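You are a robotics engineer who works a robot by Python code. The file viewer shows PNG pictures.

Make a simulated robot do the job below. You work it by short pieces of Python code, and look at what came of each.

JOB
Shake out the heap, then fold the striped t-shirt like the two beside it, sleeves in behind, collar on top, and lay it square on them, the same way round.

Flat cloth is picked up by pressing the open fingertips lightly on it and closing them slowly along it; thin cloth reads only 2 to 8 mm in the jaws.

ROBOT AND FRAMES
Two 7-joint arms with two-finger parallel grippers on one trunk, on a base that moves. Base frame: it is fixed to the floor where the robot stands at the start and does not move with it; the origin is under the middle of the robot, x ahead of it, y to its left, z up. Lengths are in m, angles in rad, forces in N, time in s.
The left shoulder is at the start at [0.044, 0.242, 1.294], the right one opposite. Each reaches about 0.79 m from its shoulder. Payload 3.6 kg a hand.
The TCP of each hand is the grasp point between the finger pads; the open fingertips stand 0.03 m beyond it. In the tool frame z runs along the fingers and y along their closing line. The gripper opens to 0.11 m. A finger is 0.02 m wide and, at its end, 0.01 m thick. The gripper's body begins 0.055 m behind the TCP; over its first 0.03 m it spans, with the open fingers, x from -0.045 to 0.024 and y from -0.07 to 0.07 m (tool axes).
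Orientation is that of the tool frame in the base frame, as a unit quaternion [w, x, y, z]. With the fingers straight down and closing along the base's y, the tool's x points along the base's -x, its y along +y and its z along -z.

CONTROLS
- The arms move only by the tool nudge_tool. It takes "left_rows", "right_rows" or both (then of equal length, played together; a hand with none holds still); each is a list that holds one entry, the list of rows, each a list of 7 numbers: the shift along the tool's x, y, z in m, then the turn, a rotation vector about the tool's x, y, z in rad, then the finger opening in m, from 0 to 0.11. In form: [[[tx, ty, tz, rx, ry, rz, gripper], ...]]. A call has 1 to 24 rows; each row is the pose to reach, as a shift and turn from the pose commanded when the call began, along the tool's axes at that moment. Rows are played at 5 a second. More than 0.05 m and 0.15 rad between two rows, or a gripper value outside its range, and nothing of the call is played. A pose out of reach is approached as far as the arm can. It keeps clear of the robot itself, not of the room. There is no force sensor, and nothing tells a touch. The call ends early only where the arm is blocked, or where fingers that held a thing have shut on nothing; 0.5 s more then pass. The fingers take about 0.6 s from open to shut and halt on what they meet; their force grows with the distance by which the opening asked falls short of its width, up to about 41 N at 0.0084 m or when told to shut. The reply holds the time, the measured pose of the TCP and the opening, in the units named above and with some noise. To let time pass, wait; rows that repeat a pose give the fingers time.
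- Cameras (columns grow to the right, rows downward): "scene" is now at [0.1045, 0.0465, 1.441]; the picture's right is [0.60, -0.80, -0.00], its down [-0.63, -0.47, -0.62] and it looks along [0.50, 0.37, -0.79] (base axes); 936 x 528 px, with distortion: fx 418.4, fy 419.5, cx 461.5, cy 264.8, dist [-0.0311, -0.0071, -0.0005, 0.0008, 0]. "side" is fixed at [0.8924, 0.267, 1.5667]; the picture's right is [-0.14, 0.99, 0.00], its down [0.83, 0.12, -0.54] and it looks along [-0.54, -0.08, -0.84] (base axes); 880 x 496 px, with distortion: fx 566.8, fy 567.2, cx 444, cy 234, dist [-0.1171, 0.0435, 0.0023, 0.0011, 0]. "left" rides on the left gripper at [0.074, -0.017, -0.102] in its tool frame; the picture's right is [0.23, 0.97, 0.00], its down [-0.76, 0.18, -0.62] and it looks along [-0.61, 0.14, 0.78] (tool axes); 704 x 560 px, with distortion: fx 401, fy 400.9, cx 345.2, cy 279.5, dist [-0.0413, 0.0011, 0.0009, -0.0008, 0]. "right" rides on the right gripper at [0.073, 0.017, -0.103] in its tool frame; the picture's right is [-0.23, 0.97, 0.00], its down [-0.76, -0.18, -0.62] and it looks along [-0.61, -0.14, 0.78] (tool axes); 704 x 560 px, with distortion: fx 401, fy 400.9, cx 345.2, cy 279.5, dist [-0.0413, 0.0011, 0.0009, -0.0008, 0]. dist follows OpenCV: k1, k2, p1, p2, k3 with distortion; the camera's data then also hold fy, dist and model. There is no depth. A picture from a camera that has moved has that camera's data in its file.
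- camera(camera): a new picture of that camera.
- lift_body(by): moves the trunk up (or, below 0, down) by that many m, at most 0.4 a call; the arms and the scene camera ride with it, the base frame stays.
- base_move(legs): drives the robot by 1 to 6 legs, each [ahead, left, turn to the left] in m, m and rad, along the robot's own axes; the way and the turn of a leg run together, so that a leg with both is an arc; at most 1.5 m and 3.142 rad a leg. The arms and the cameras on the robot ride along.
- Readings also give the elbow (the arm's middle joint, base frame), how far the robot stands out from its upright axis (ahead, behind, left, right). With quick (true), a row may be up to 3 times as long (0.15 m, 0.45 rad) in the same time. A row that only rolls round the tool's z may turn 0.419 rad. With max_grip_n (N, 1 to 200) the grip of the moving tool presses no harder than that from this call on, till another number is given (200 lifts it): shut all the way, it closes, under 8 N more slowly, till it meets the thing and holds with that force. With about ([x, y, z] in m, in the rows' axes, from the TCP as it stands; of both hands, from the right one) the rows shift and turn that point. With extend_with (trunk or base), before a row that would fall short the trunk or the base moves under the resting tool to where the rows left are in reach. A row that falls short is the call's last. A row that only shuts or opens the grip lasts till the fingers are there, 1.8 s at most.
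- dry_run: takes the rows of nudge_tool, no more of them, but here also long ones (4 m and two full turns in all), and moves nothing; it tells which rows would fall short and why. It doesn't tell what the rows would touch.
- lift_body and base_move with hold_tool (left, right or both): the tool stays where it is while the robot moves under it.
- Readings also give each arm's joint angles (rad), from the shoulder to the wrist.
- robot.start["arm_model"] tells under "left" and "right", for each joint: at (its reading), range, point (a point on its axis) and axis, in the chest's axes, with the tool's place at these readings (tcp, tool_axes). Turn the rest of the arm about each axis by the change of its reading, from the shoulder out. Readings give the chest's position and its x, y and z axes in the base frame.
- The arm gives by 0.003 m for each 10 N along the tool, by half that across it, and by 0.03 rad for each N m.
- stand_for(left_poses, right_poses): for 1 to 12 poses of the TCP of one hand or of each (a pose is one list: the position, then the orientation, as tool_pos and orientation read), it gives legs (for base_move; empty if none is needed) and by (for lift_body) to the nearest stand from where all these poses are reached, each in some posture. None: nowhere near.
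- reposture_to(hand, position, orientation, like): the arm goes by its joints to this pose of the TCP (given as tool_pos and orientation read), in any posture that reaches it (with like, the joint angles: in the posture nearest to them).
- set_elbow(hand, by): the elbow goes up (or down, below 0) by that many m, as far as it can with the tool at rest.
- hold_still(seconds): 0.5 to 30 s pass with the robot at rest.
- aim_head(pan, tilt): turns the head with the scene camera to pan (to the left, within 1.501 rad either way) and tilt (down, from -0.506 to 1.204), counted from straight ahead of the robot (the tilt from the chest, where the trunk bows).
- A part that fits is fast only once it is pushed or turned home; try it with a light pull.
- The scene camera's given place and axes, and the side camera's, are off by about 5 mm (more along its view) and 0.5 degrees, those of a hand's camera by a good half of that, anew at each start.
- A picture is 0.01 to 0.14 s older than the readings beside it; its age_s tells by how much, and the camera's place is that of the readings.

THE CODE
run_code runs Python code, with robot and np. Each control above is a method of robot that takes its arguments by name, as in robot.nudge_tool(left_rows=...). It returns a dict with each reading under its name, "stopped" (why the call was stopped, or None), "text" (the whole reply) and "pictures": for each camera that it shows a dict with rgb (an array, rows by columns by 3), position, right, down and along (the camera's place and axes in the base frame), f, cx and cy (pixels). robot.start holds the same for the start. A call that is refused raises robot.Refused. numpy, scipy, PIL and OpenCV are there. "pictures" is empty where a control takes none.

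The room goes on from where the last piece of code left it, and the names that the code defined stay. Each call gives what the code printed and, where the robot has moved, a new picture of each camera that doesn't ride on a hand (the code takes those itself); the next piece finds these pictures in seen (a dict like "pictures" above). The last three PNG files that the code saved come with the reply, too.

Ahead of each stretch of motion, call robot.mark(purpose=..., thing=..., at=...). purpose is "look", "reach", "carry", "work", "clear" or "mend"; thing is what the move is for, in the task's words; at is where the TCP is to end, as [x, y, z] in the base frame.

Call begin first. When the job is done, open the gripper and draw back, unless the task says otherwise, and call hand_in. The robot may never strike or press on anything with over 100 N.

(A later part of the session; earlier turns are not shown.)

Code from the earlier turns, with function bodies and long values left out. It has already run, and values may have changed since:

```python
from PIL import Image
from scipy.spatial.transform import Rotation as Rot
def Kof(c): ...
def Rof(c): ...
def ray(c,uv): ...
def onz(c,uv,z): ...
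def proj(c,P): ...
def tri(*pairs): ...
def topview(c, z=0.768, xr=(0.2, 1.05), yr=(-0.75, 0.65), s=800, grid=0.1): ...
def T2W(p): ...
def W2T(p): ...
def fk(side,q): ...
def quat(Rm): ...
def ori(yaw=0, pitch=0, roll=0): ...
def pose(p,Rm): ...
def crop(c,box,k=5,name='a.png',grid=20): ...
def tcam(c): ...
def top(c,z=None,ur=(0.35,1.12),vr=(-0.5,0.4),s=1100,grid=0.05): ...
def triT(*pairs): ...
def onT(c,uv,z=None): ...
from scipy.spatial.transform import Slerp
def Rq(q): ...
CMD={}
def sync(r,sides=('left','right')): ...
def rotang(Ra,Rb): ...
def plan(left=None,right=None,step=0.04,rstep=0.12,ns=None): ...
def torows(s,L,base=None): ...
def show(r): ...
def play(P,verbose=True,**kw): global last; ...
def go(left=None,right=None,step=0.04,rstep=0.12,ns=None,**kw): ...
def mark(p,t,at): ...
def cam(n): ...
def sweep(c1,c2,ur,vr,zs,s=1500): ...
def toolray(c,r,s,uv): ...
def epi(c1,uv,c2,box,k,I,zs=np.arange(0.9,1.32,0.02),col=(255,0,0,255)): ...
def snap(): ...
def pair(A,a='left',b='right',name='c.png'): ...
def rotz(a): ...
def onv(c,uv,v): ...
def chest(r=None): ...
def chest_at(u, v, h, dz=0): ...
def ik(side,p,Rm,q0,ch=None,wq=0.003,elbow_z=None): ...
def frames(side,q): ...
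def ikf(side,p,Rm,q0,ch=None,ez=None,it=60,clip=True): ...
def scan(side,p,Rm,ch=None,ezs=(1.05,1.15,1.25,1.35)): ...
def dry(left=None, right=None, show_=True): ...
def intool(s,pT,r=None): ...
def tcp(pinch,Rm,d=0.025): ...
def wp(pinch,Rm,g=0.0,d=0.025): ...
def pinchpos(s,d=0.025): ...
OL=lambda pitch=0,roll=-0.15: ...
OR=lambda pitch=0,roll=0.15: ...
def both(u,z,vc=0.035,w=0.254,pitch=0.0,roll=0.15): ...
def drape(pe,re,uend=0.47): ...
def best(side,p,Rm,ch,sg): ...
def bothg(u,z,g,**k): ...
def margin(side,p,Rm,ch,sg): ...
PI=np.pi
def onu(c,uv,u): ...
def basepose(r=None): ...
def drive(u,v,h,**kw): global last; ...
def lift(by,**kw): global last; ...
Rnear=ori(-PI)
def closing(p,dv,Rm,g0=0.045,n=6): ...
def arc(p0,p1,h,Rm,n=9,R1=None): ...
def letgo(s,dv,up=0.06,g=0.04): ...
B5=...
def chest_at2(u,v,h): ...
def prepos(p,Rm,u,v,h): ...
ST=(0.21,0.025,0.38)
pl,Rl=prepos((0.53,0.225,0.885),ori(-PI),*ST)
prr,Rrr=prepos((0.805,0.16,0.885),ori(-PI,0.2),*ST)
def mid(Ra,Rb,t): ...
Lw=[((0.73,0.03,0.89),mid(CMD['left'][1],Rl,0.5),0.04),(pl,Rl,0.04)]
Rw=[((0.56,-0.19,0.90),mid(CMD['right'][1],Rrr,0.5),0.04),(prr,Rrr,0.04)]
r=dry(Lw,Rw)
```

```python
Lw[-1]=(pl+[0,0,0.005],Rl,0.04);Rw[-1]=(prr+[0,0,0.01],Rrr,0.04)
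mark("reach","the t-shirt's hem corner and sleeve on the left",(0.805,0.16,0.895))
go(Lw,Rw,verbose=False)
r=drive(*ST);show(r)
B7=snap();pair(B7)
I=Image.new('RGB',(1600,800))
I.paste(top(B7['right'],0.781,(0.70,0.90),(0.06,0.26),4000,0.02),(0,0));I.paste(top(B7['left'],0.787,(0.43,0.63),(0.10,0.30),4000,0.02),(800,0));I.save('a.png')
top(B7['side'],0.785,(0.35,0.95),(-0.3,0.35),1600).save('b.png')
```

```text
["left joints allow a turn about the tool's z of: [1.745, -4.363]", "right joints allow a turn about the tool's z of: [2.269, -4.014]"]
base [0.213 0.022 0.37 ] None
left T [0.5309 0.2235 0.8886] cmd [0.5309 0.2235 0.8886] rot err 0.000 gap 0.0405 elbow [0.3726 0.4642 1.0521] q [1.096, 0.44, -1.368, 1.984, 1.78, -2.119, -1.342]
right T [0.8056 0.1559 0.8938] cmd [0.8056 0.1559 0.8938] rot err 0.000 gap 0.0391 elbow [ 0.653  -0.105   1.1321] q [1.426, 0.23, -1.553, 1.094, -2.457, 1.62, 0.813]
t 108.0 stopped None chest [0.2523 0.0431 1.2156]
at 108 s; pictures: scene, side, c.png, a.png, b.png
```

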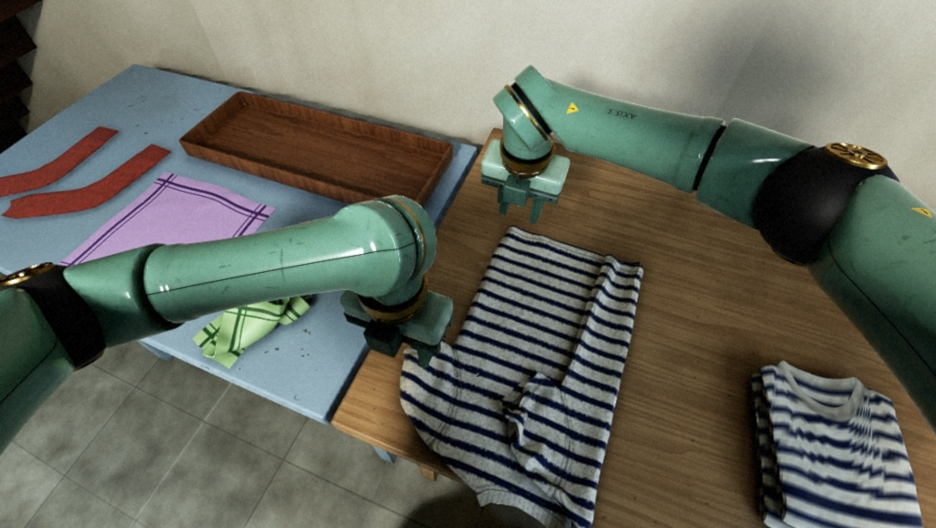

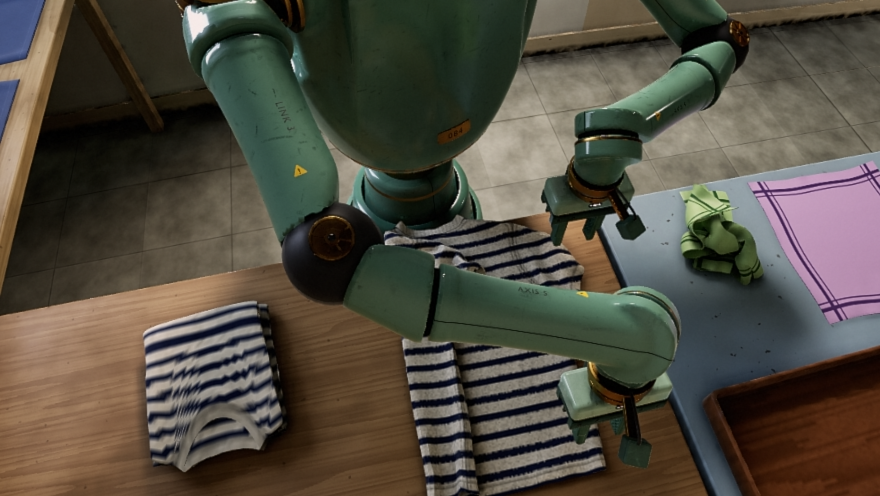

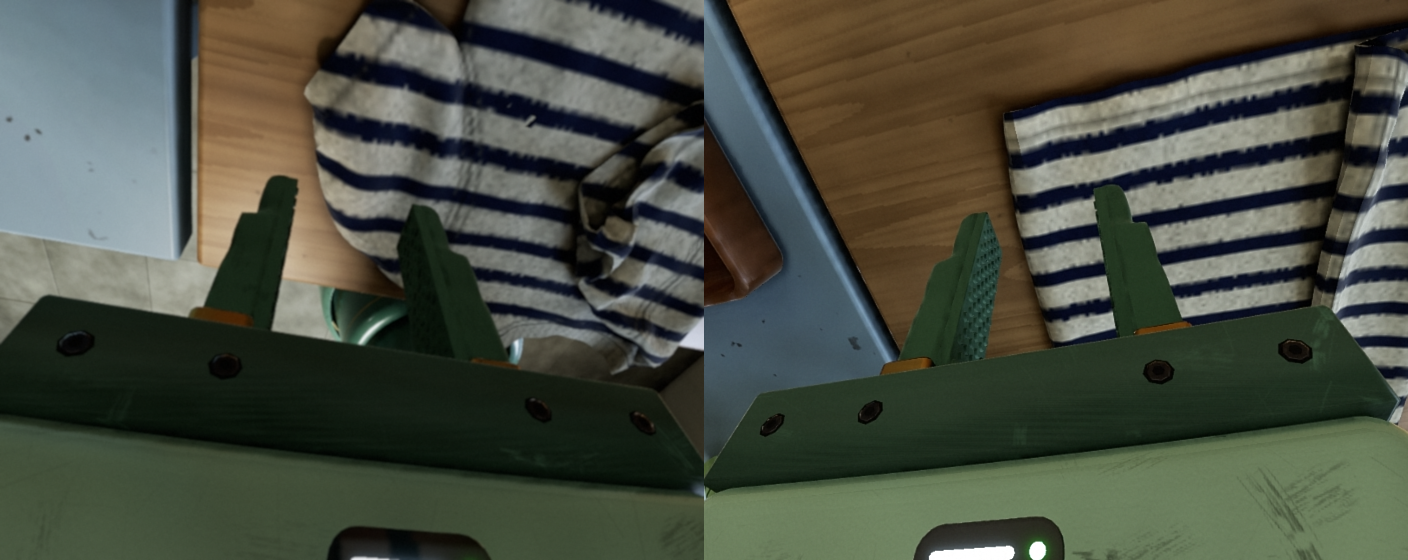

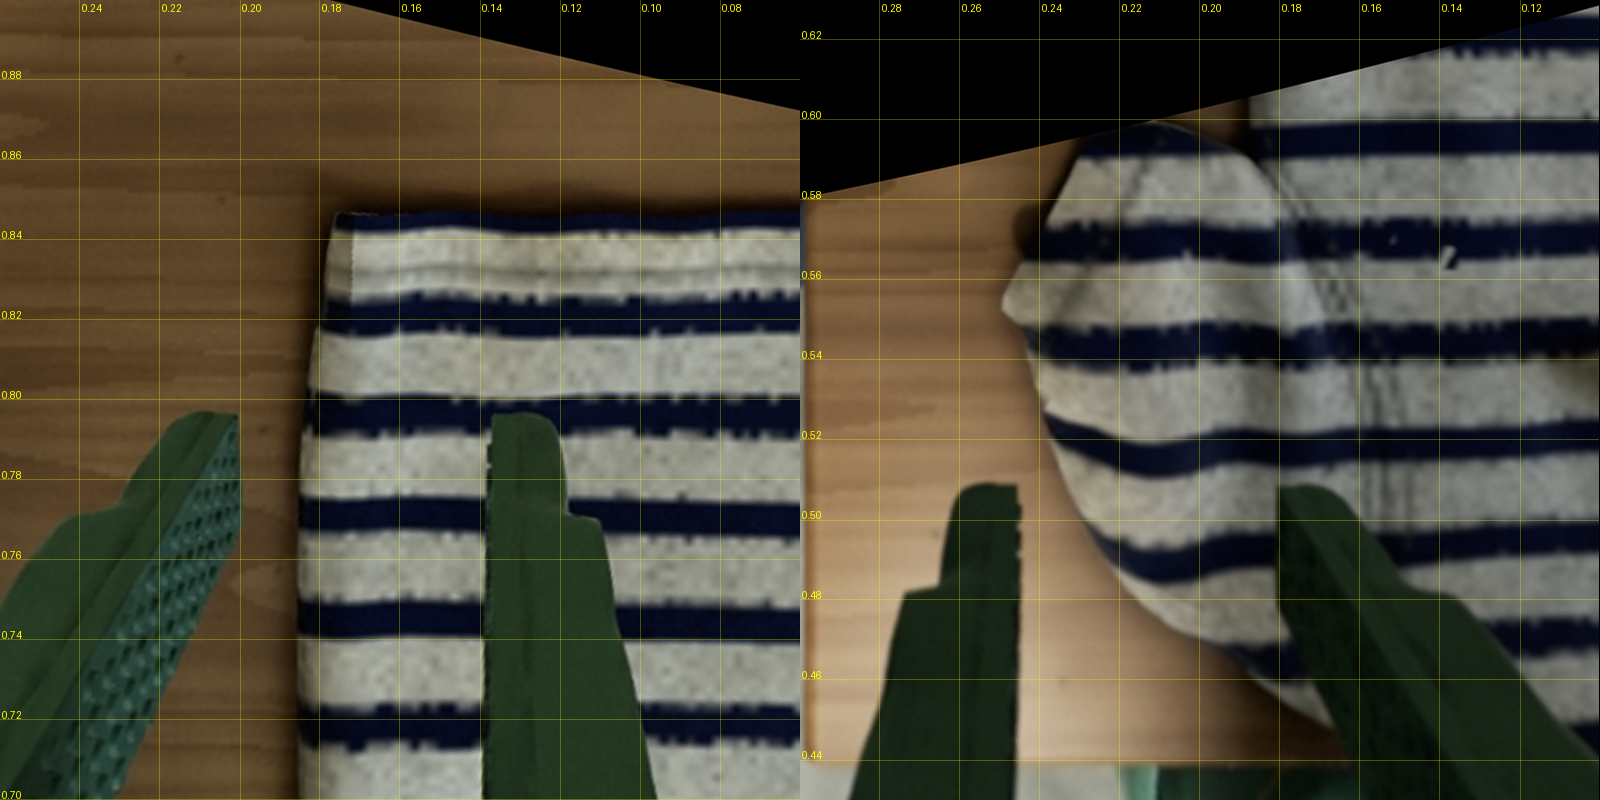

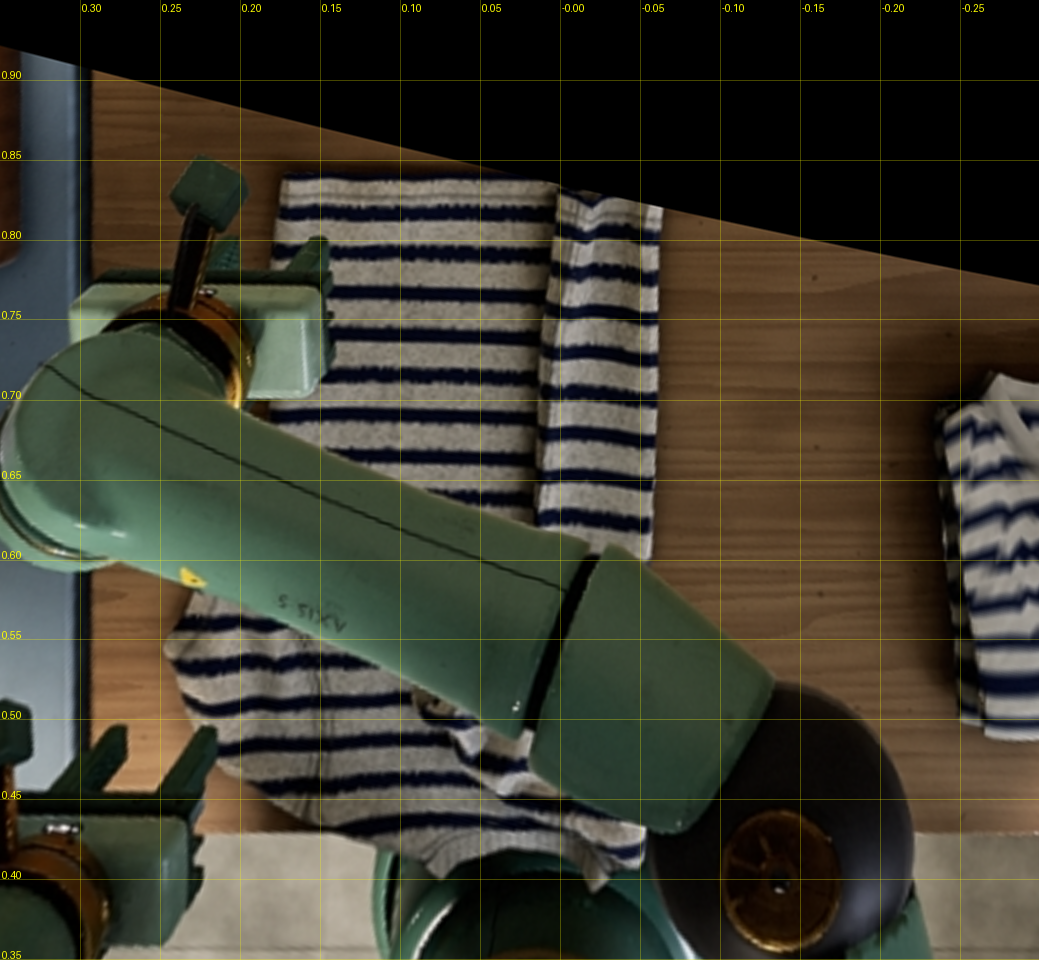

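```python
Rfar=ori(-PI,0.2)
mark("reach","the t-shirt's hem corner and sleeve on the left",(0.812,0.167,0.815))
go([((0.53,0.228,0.83),Rnear,0.04),((0.53,0.228,0.813),Rnear,0.04)],[((0.812,0.167,0.832),Rfar,0.04),((0.812,0.167,0.815),Rfar,0.04)],ns=[3,2])
B8=snap();pair(B8)
```

```text
["left joints allow a turn about the tool's z of: [1.396, -4.538]", "right joints allow a turn about the tool's z of: [2.269, -3.84]"]
left T [0.5305 0.228  0.817 ] cmd [0.53  0.228 0.813] rot err 0.008 gap 0.0401 elbow [0.3454 0.452  1.0129] q [0.927, 0.433, -1.367, 1.855, 1.513, -1.963, -1.539]
right T [0.8117 0.1665 0.8169] cmd [0.812 0.167 0.815] rot err 0.004 gap 0.0391 elbow [ 0.6259 -0.0668  1.0919] q [1.292, 0.084, -1.539, 0.78, -2.454, 1.419, 0.759]
t 109.4 stopped None chest [0.2515 0.0425 1.2161]
at 109 s; pictures: scene, side, c.png
```

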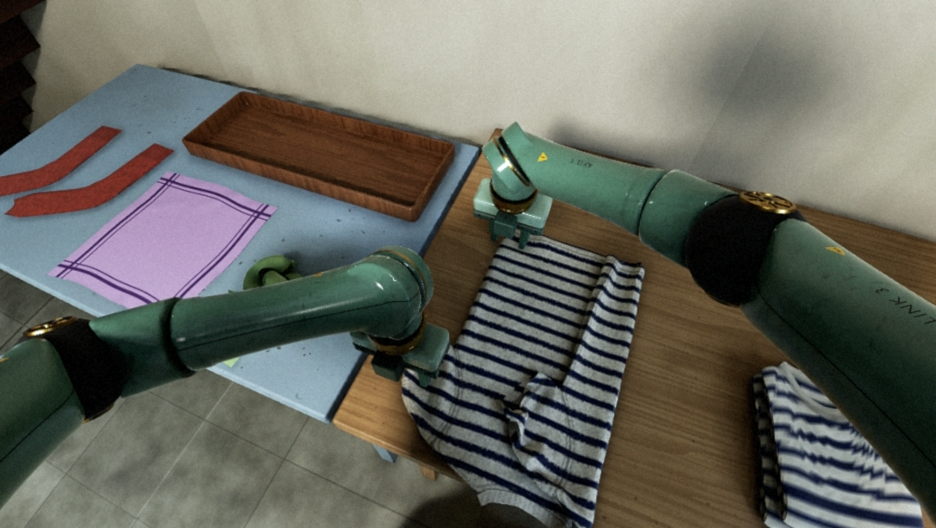

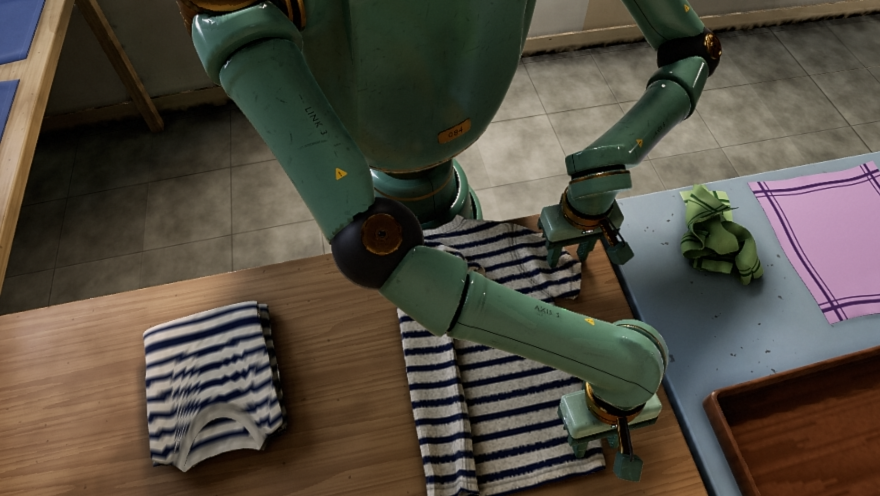

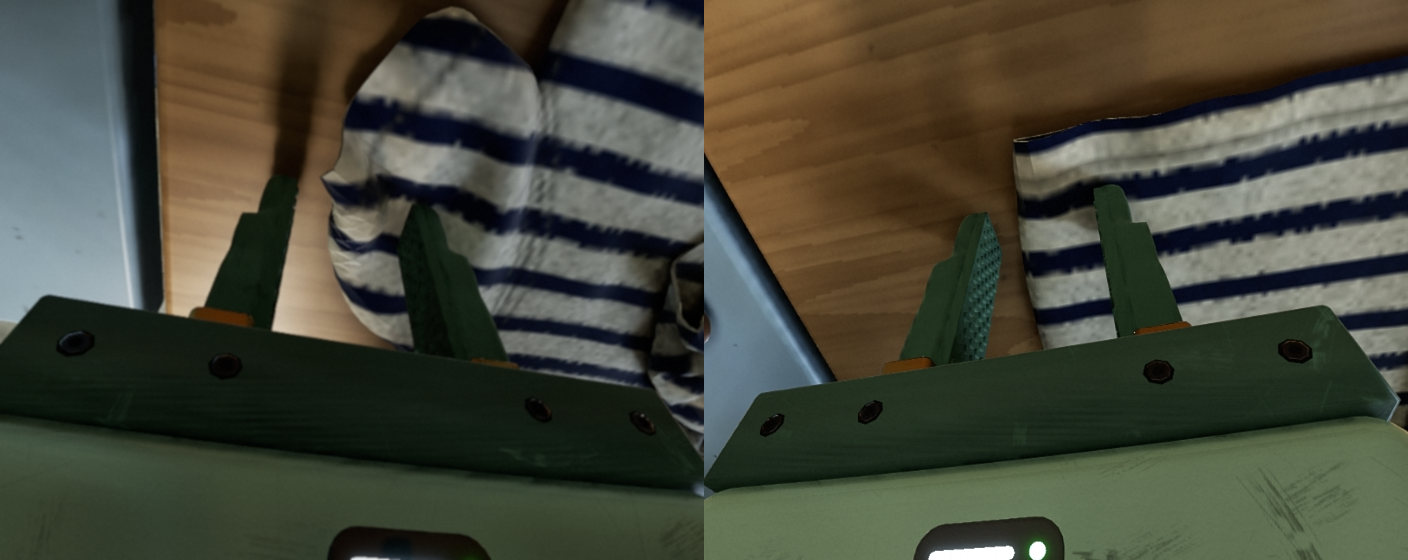

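```python
go(closing((0.53,0.228,0.814),(0,-0.018,0),Rnear,0.04)[1:],closing((0.812,0.167,0.8145),(0,-0.018,0),Rfar,0.04)[1:])
B9=snap();pair(B9)
```

```text
["left joints allow a turn about the tool's z of: [1.396, -4.538]", "right joints allow a turn about the tool's z of: [2.269, -3.84]"]
left T [0.5307 0.2102 0.8176] cmd [0.53  0.21  0.814] rot err 0.008 gap 0.0024 elbow [0.3537 0.4403 1.0112] q [0.934, 0.387, -1.388, 1.847, 1.51, -1.983, -1.491]
right T [0.8118 0.1495 0.8167] cmd [0.812  0.149  0.8145] rot err 0.004 gap 0.0027 elbow [ 0.6345 -0.0893  1.091 ] q [1.288, 0.159, -1.548, 0.888, -2.466, 1.429, 0.794]
t 111.0 stopped None chest [0.2517 0.0427 1.2159]
at 111 s; pictures: scene, side, c.png
```

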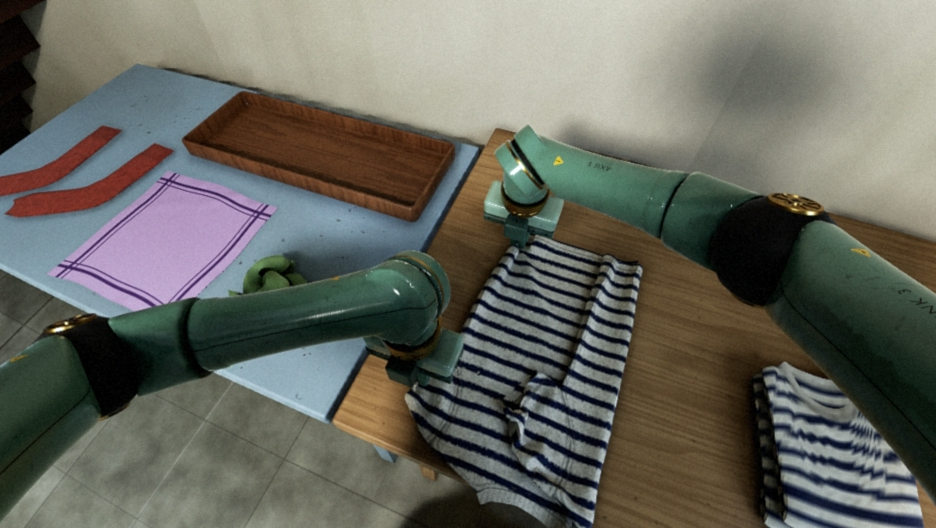

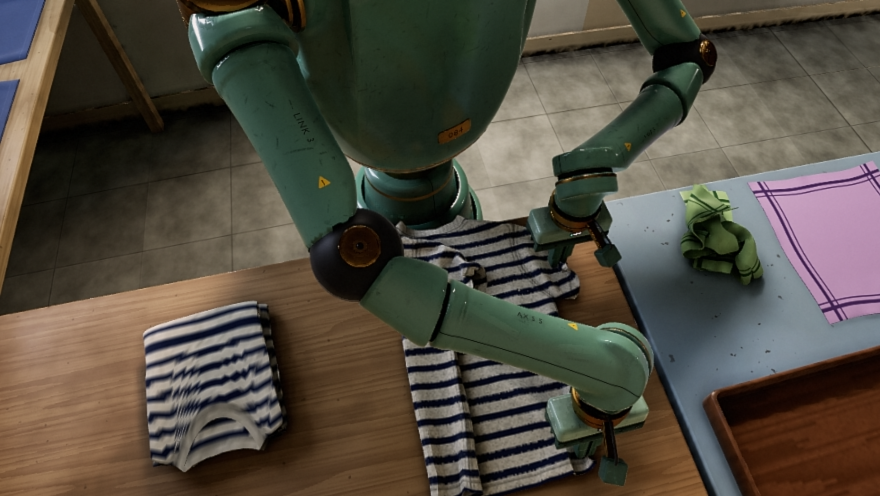

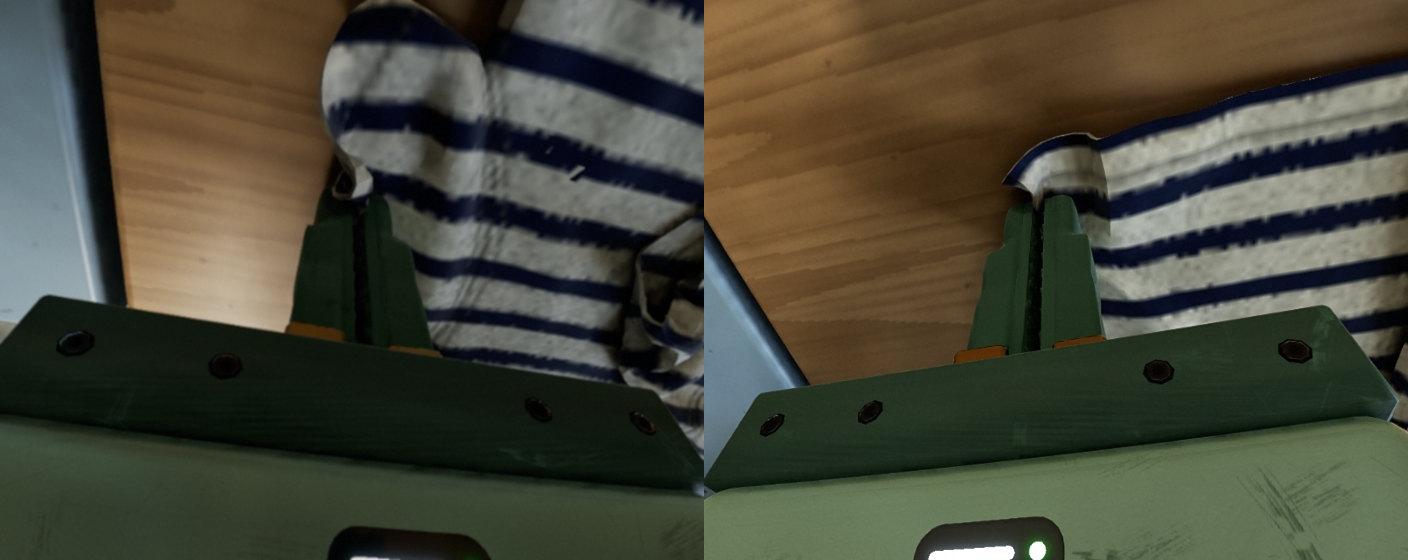

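```python
Lw=arc((0.53,0.21,0.818),(0.53,0.052,0.838),0.058,Rnear,12);Rw=arc((0.812,0.149,0.817),(0.812,0.087,0.827),0.024,Rfar,12)
r=dry(Lw,Rw)
if 'every row' in r['text']:
    mark("work","fold the t-shirt's left side and sleeve in behind",Lw[-1][0])
    go(Lw,Rw)
    B10=snap();pair(B10)
    top(B10['side'],0.785,(0.35,0.95),(-0.3,0.35),1600).save('a.png')
    I=Image.new('RGB',(1600,800))
    I.paste(top(B10['right'],0.785,(0.65,0.90),(-0.09,0.16),3200,0.02),(0,0));I.paste(top(B10['left'],0.787,(0.38,0.63),(-0.09,0.16),3200,0.02),(800,0));I.save('b.png')
```

```text
every row is in reach
["left joints allow a turn about the tool's z of: [1.745, -4.189]", "right joints allow a turn about the tool's z of: [2.269, -4.014]"]
left T [0.5302 0.0511 0.8383] cmd [0.53  0.052 0.838] rot err 0.002 gap 0.0024 elbow [0.421  0.3186 1.0151] q [0.995, -0.056, -1.527, 1.635, 1.578, -2.075, -1.176]
right T [0.8116 0.0867 0.8275] cmd [0.812 0.087 0.827] rot err 0.003 gap 0.0027 elbow [ 0.6498 -0.1616  1.0989] q [1.299, 0.396, -1.566, 1.194, -2.487, 1.466, 0.848]
t 114.0 stopped None chest [0.2524 0.0426 1.216 ]
at 114 s; pictures: scene, side, c.png, a.png, b.png
```

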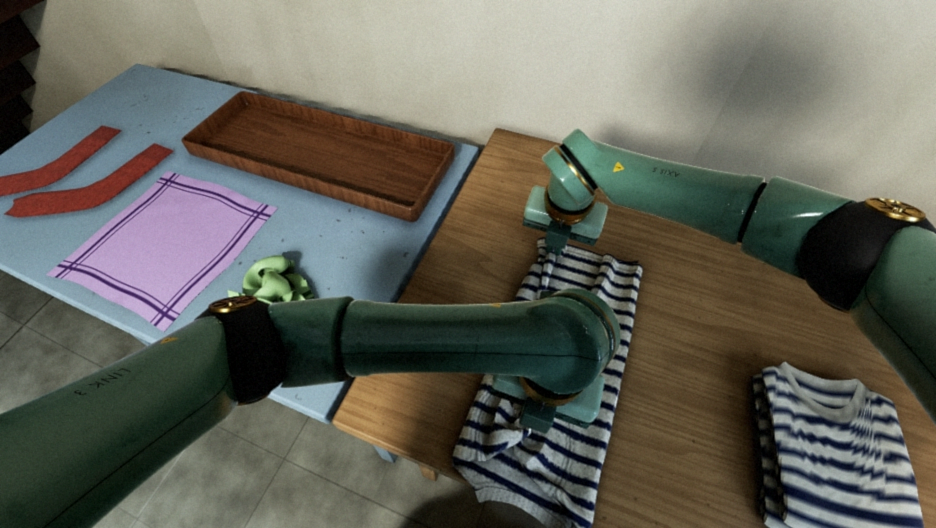

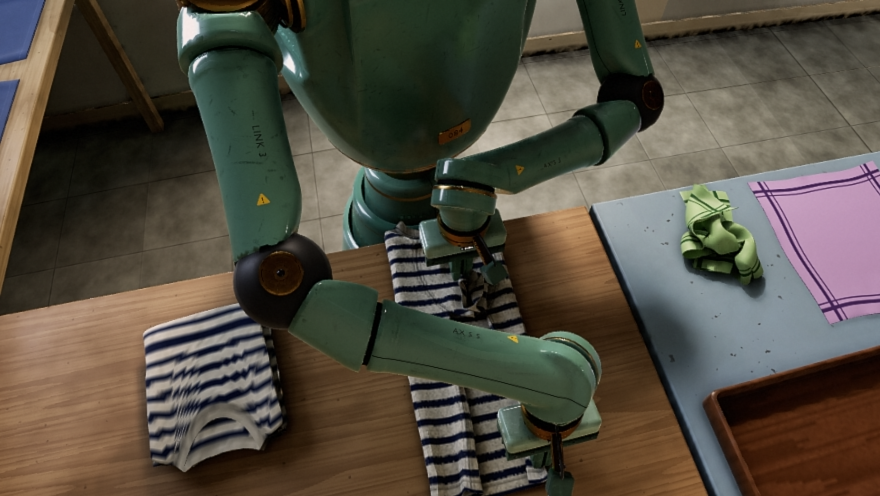

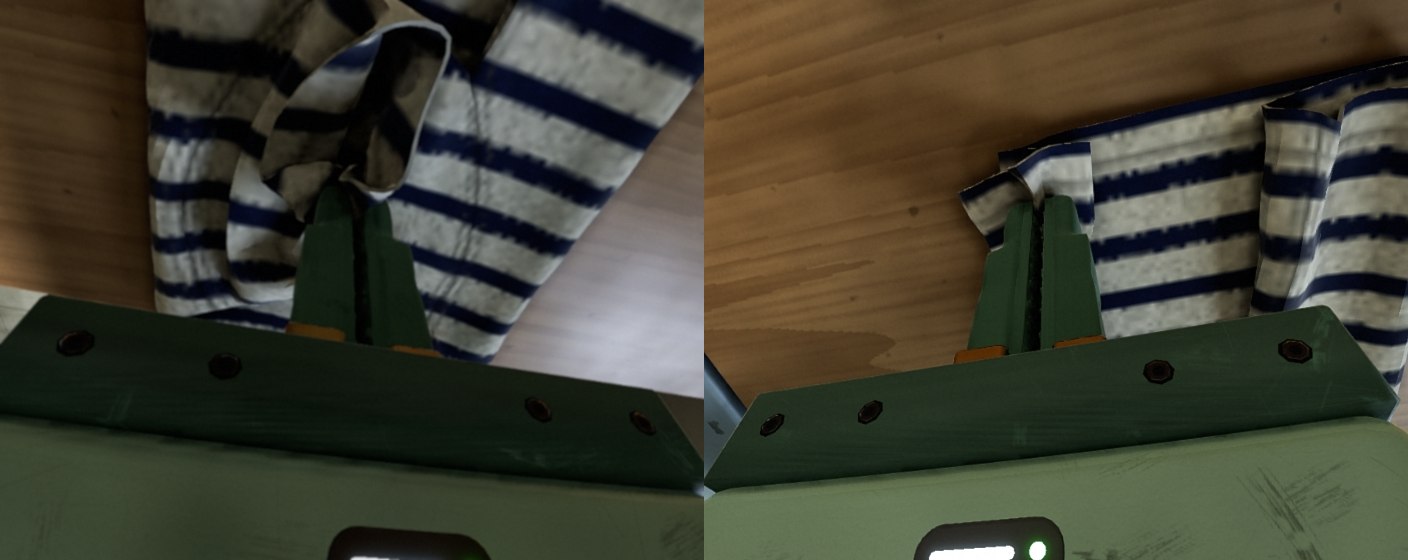

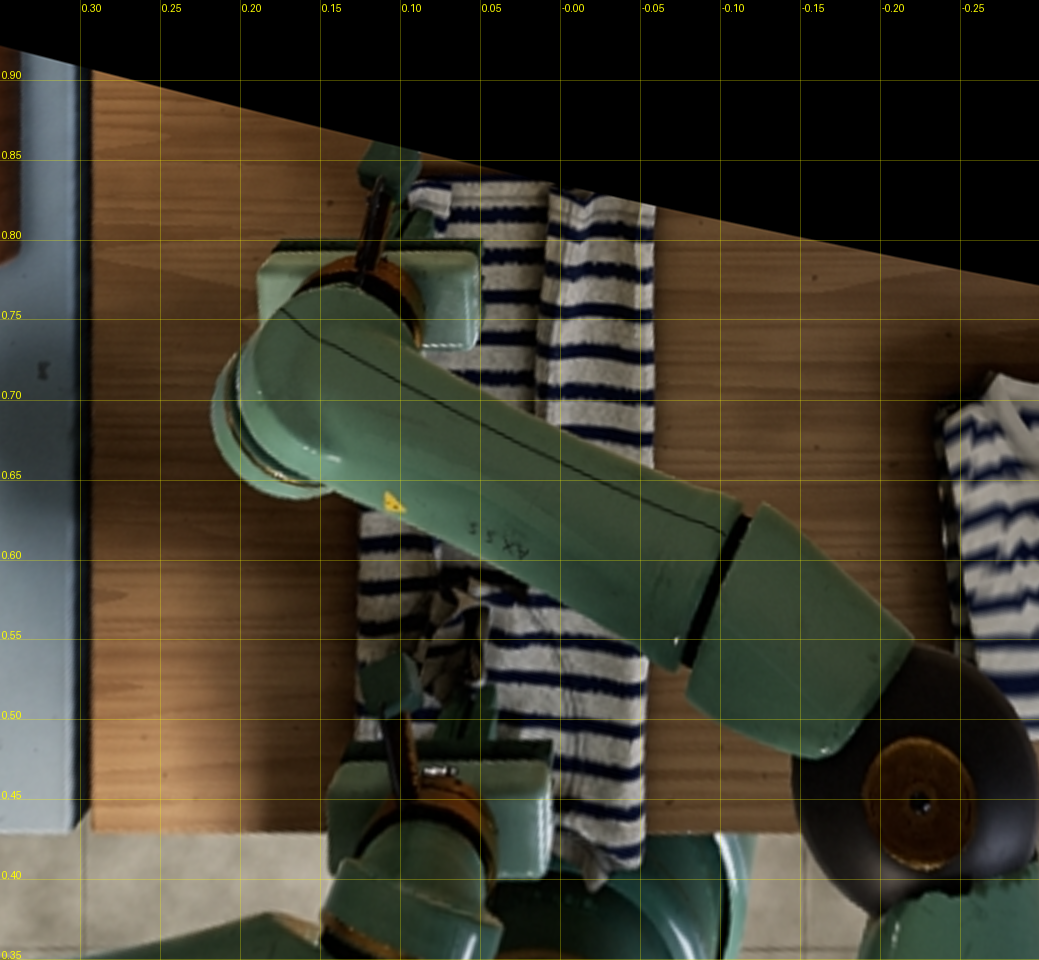

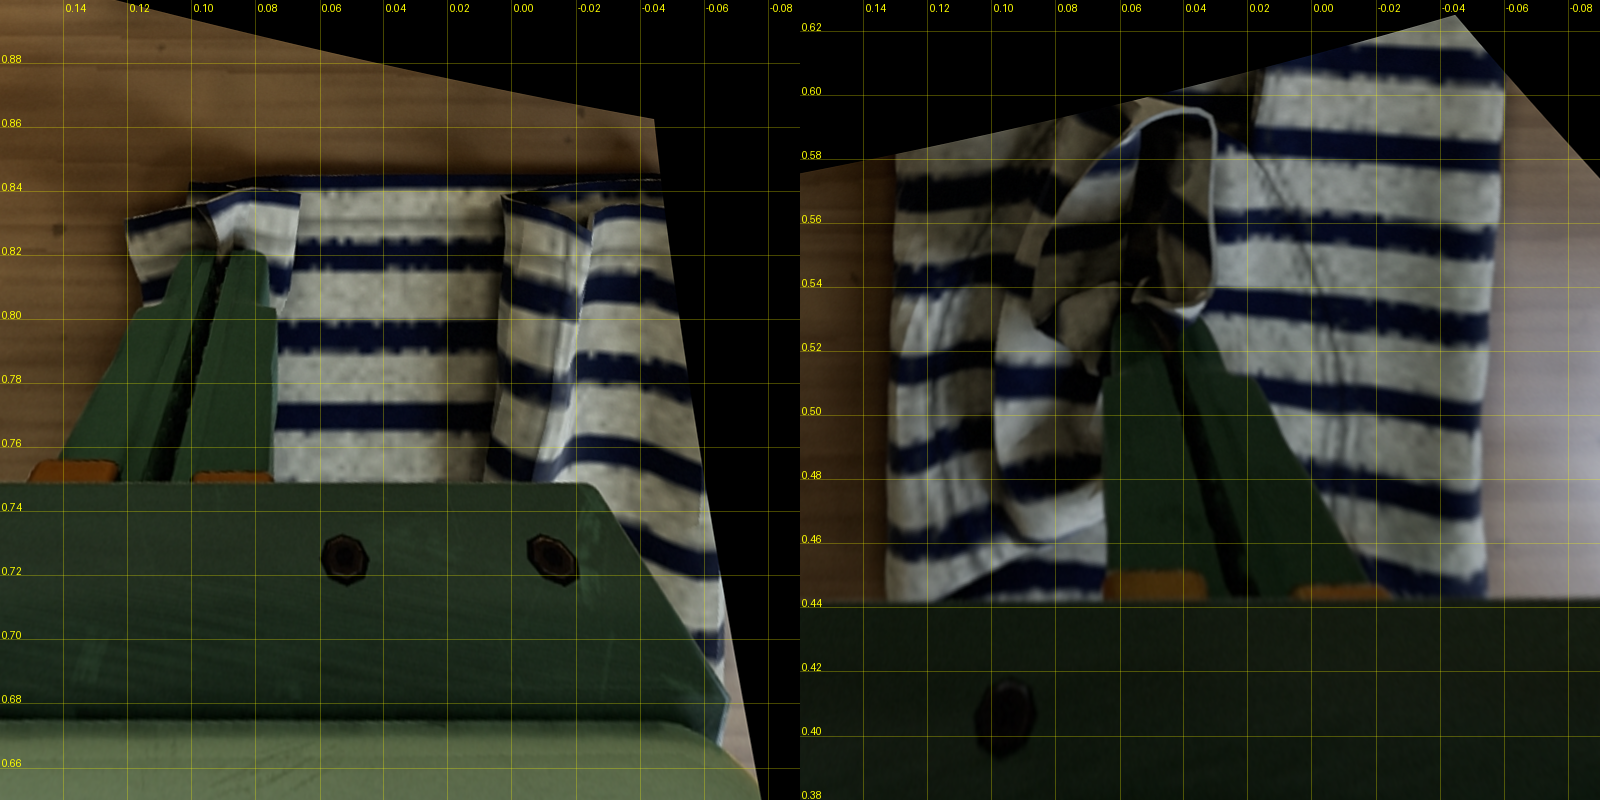

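```python
Rw=[wp((0.818,v,z),ori(-PI,0.2,ro),0,0.03) for v,z,ro in((0.104,0.815,0.15),(0.116,0.823,0.3),(0.100,0.817,0.48),(0.081,0.801,0.6))]
Lw=[wp((0.53,v,z),ori(-PI,0,ro),0,0.03) for v,z,ro in((0.058,0.825,0.1),(0.055,0.832,0.2),(0.042,0.825,0.3),(0.03,0.811,0.35))]
r=dry(Lw,Rw)
if 'every row' in r['text']:
    mark("mend","the t-shirt's left side: take out the double fold",Rw[-1][0])
    go(Lw,Rw,ns=[2,2,2,2])
    B11=snap();pair(B11)
    top(B11['side'],0.785,(0.35,0.95),(-0.3,0.35),1600).save('a.png')
    I=Image.new('RGB',(1600,800))
    I.paste(top(B11['right'],0.785,(0.65,0.90),(-0.09,0.16),3200,0.02),(0,0));I.paste(top(B11['left'],0.787,(0.38,0.63),(-0.09,0.16),3200,0.02),(800,0));I.save('b.png')
```

```text
every row is in reach
["left joints allow a turn about the tool's z of: [2.094, -4.014]", "right joints allow a turn about the tool's z of: [2.793, -4.014]"]
left T [0.53   0.0194 0.839 ] cmd [0.53   0.0197 0.8392] rot err 0.005 gap 0.0024 elbow [0.448 0.229 1.054] q [1.107, -0.368, -1.733, 1.312, 1.815, -2.334, -0.915]
right T [0.8124 0.0633 0.8258] cmd [0.812  0.0644 0.8253] rot err 0.004 gap 0.0027 elbow [ 0.61   -0.2695  1.05  ] q [0.965, 0.695, -1.187, 1.414, -2.168, 0.892, 0.787]
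t 116.3 stopped None chest [0.2525 0.0425 1.2155]
at 117 s; pictures: scene, side, c.png, a.png, b.png
```

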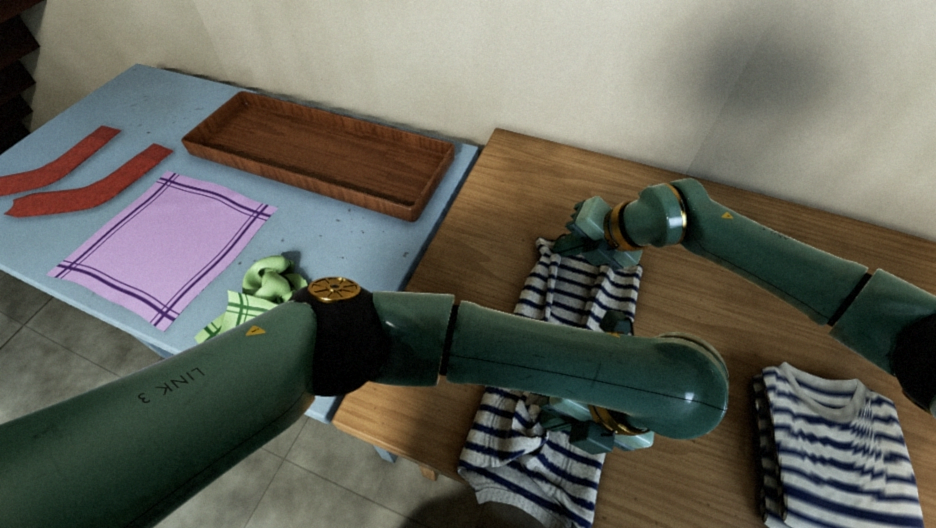

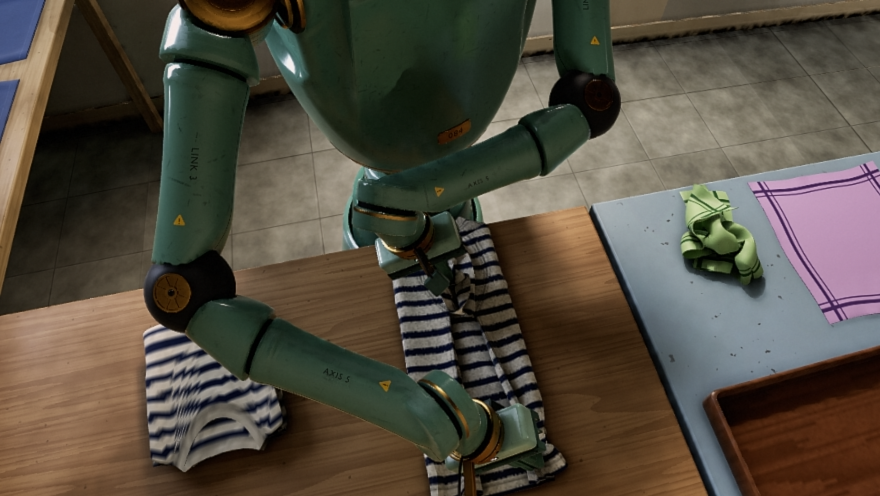

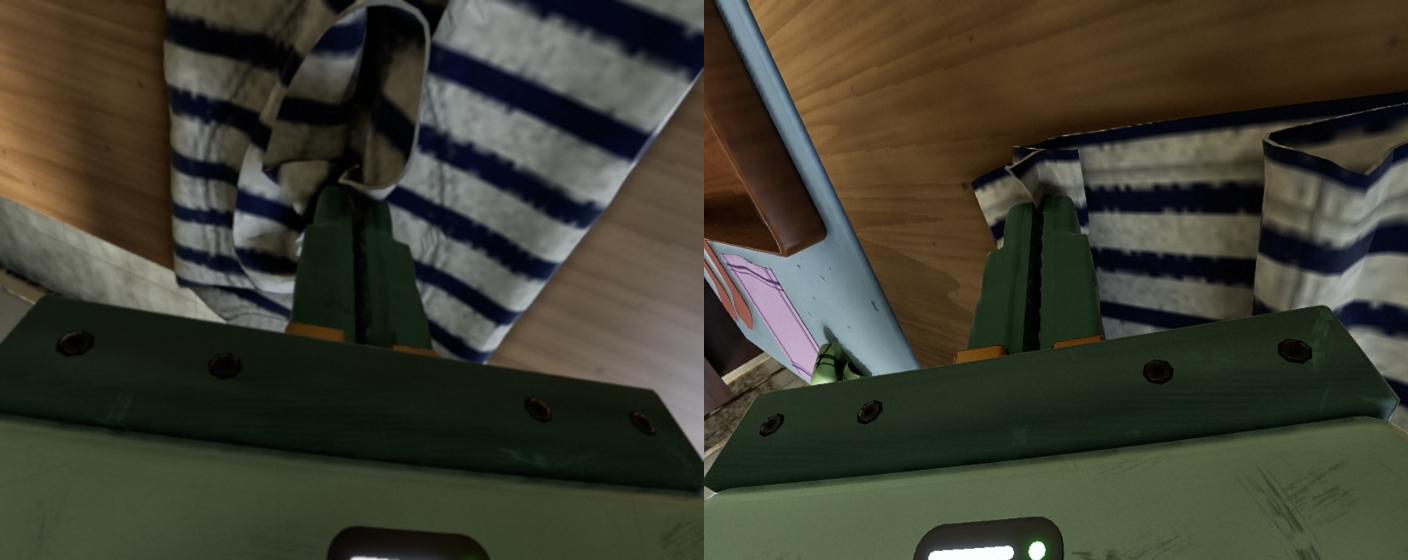

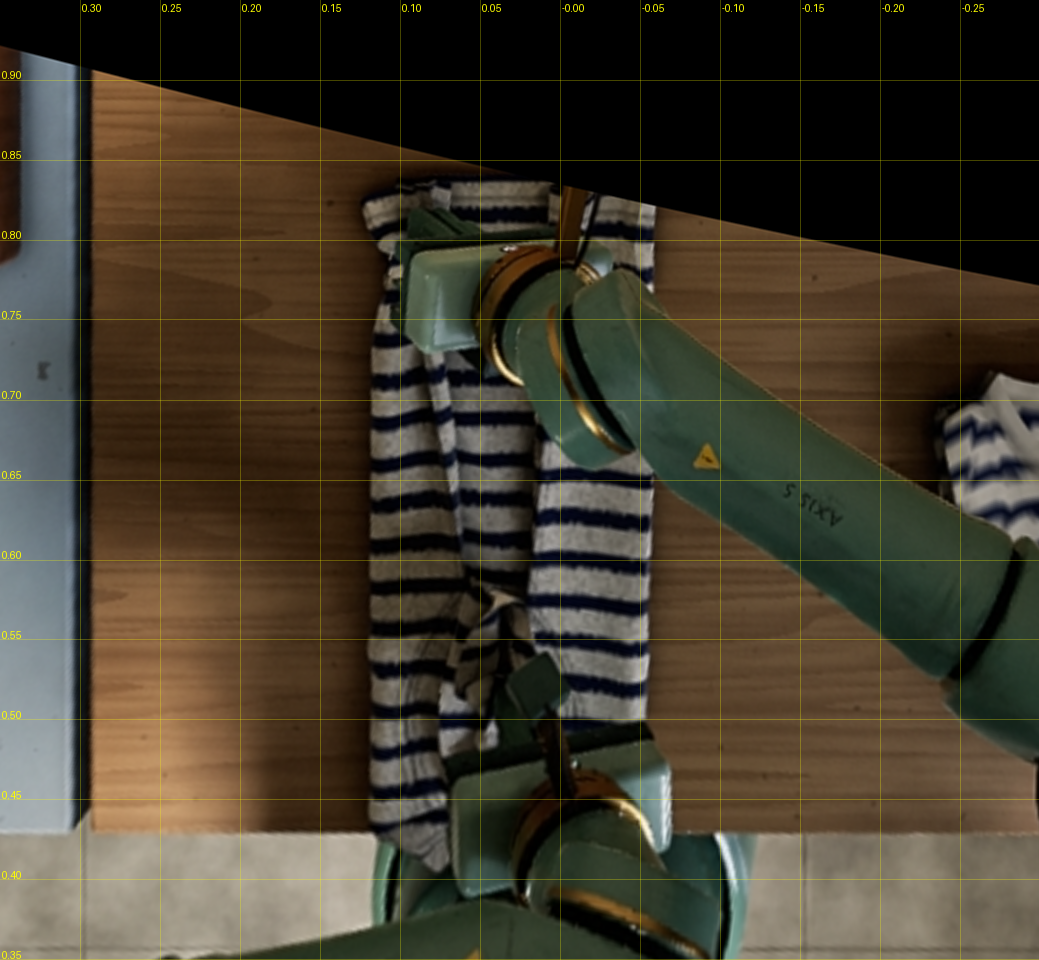

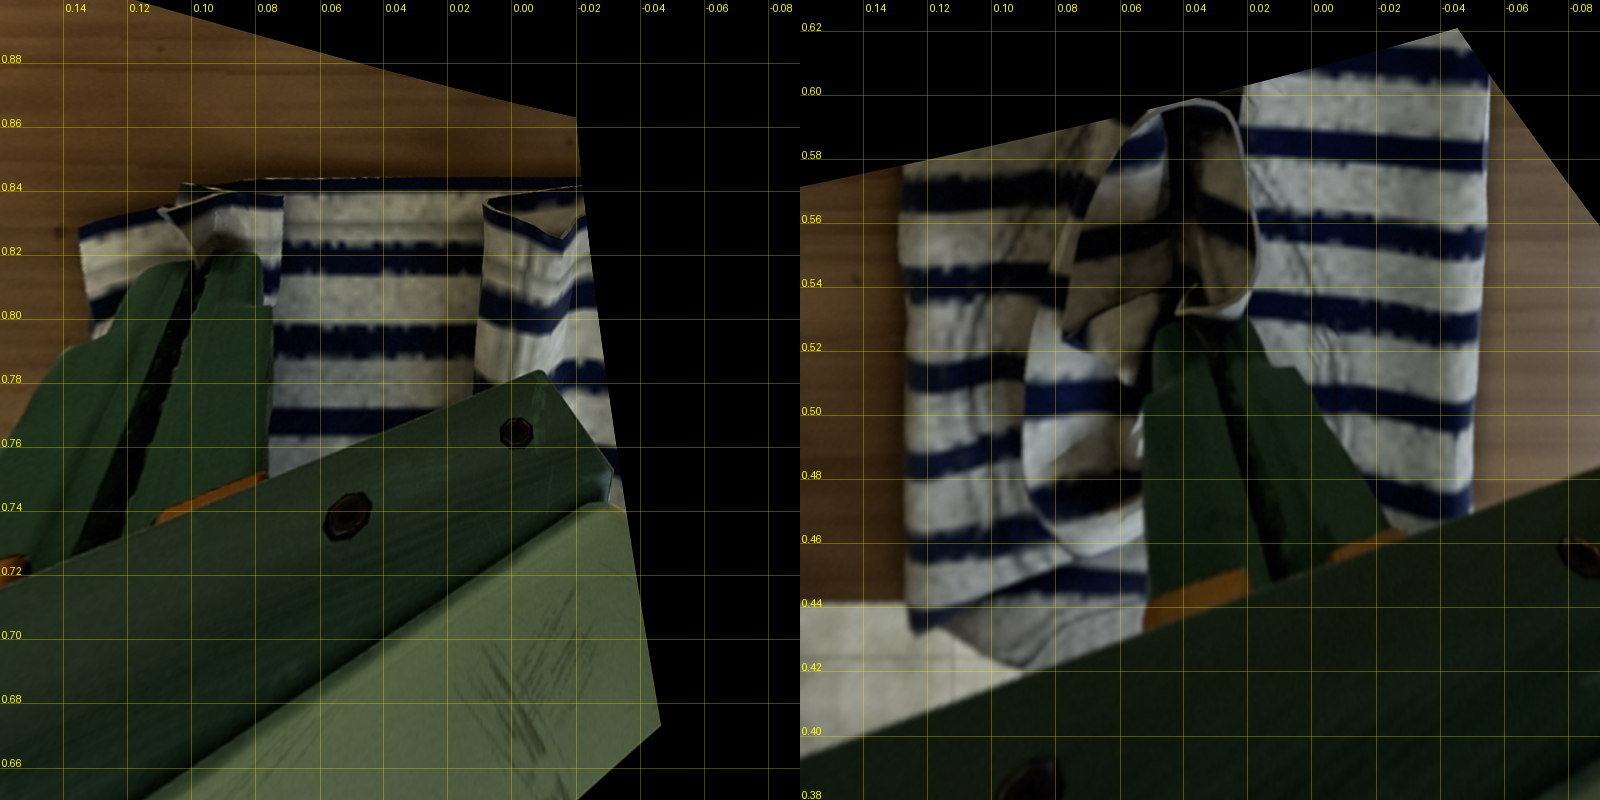

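```python
crop(B11['right'],(250,110,420,290),6,'a.png');crop(B11['side'],(470,380,590,496),8,'b.png');crop(B11['scene'],(500,215,620,335),8,'c.png')
```

```text
at 117 s; pictures: a.png, b.png, c.png
```

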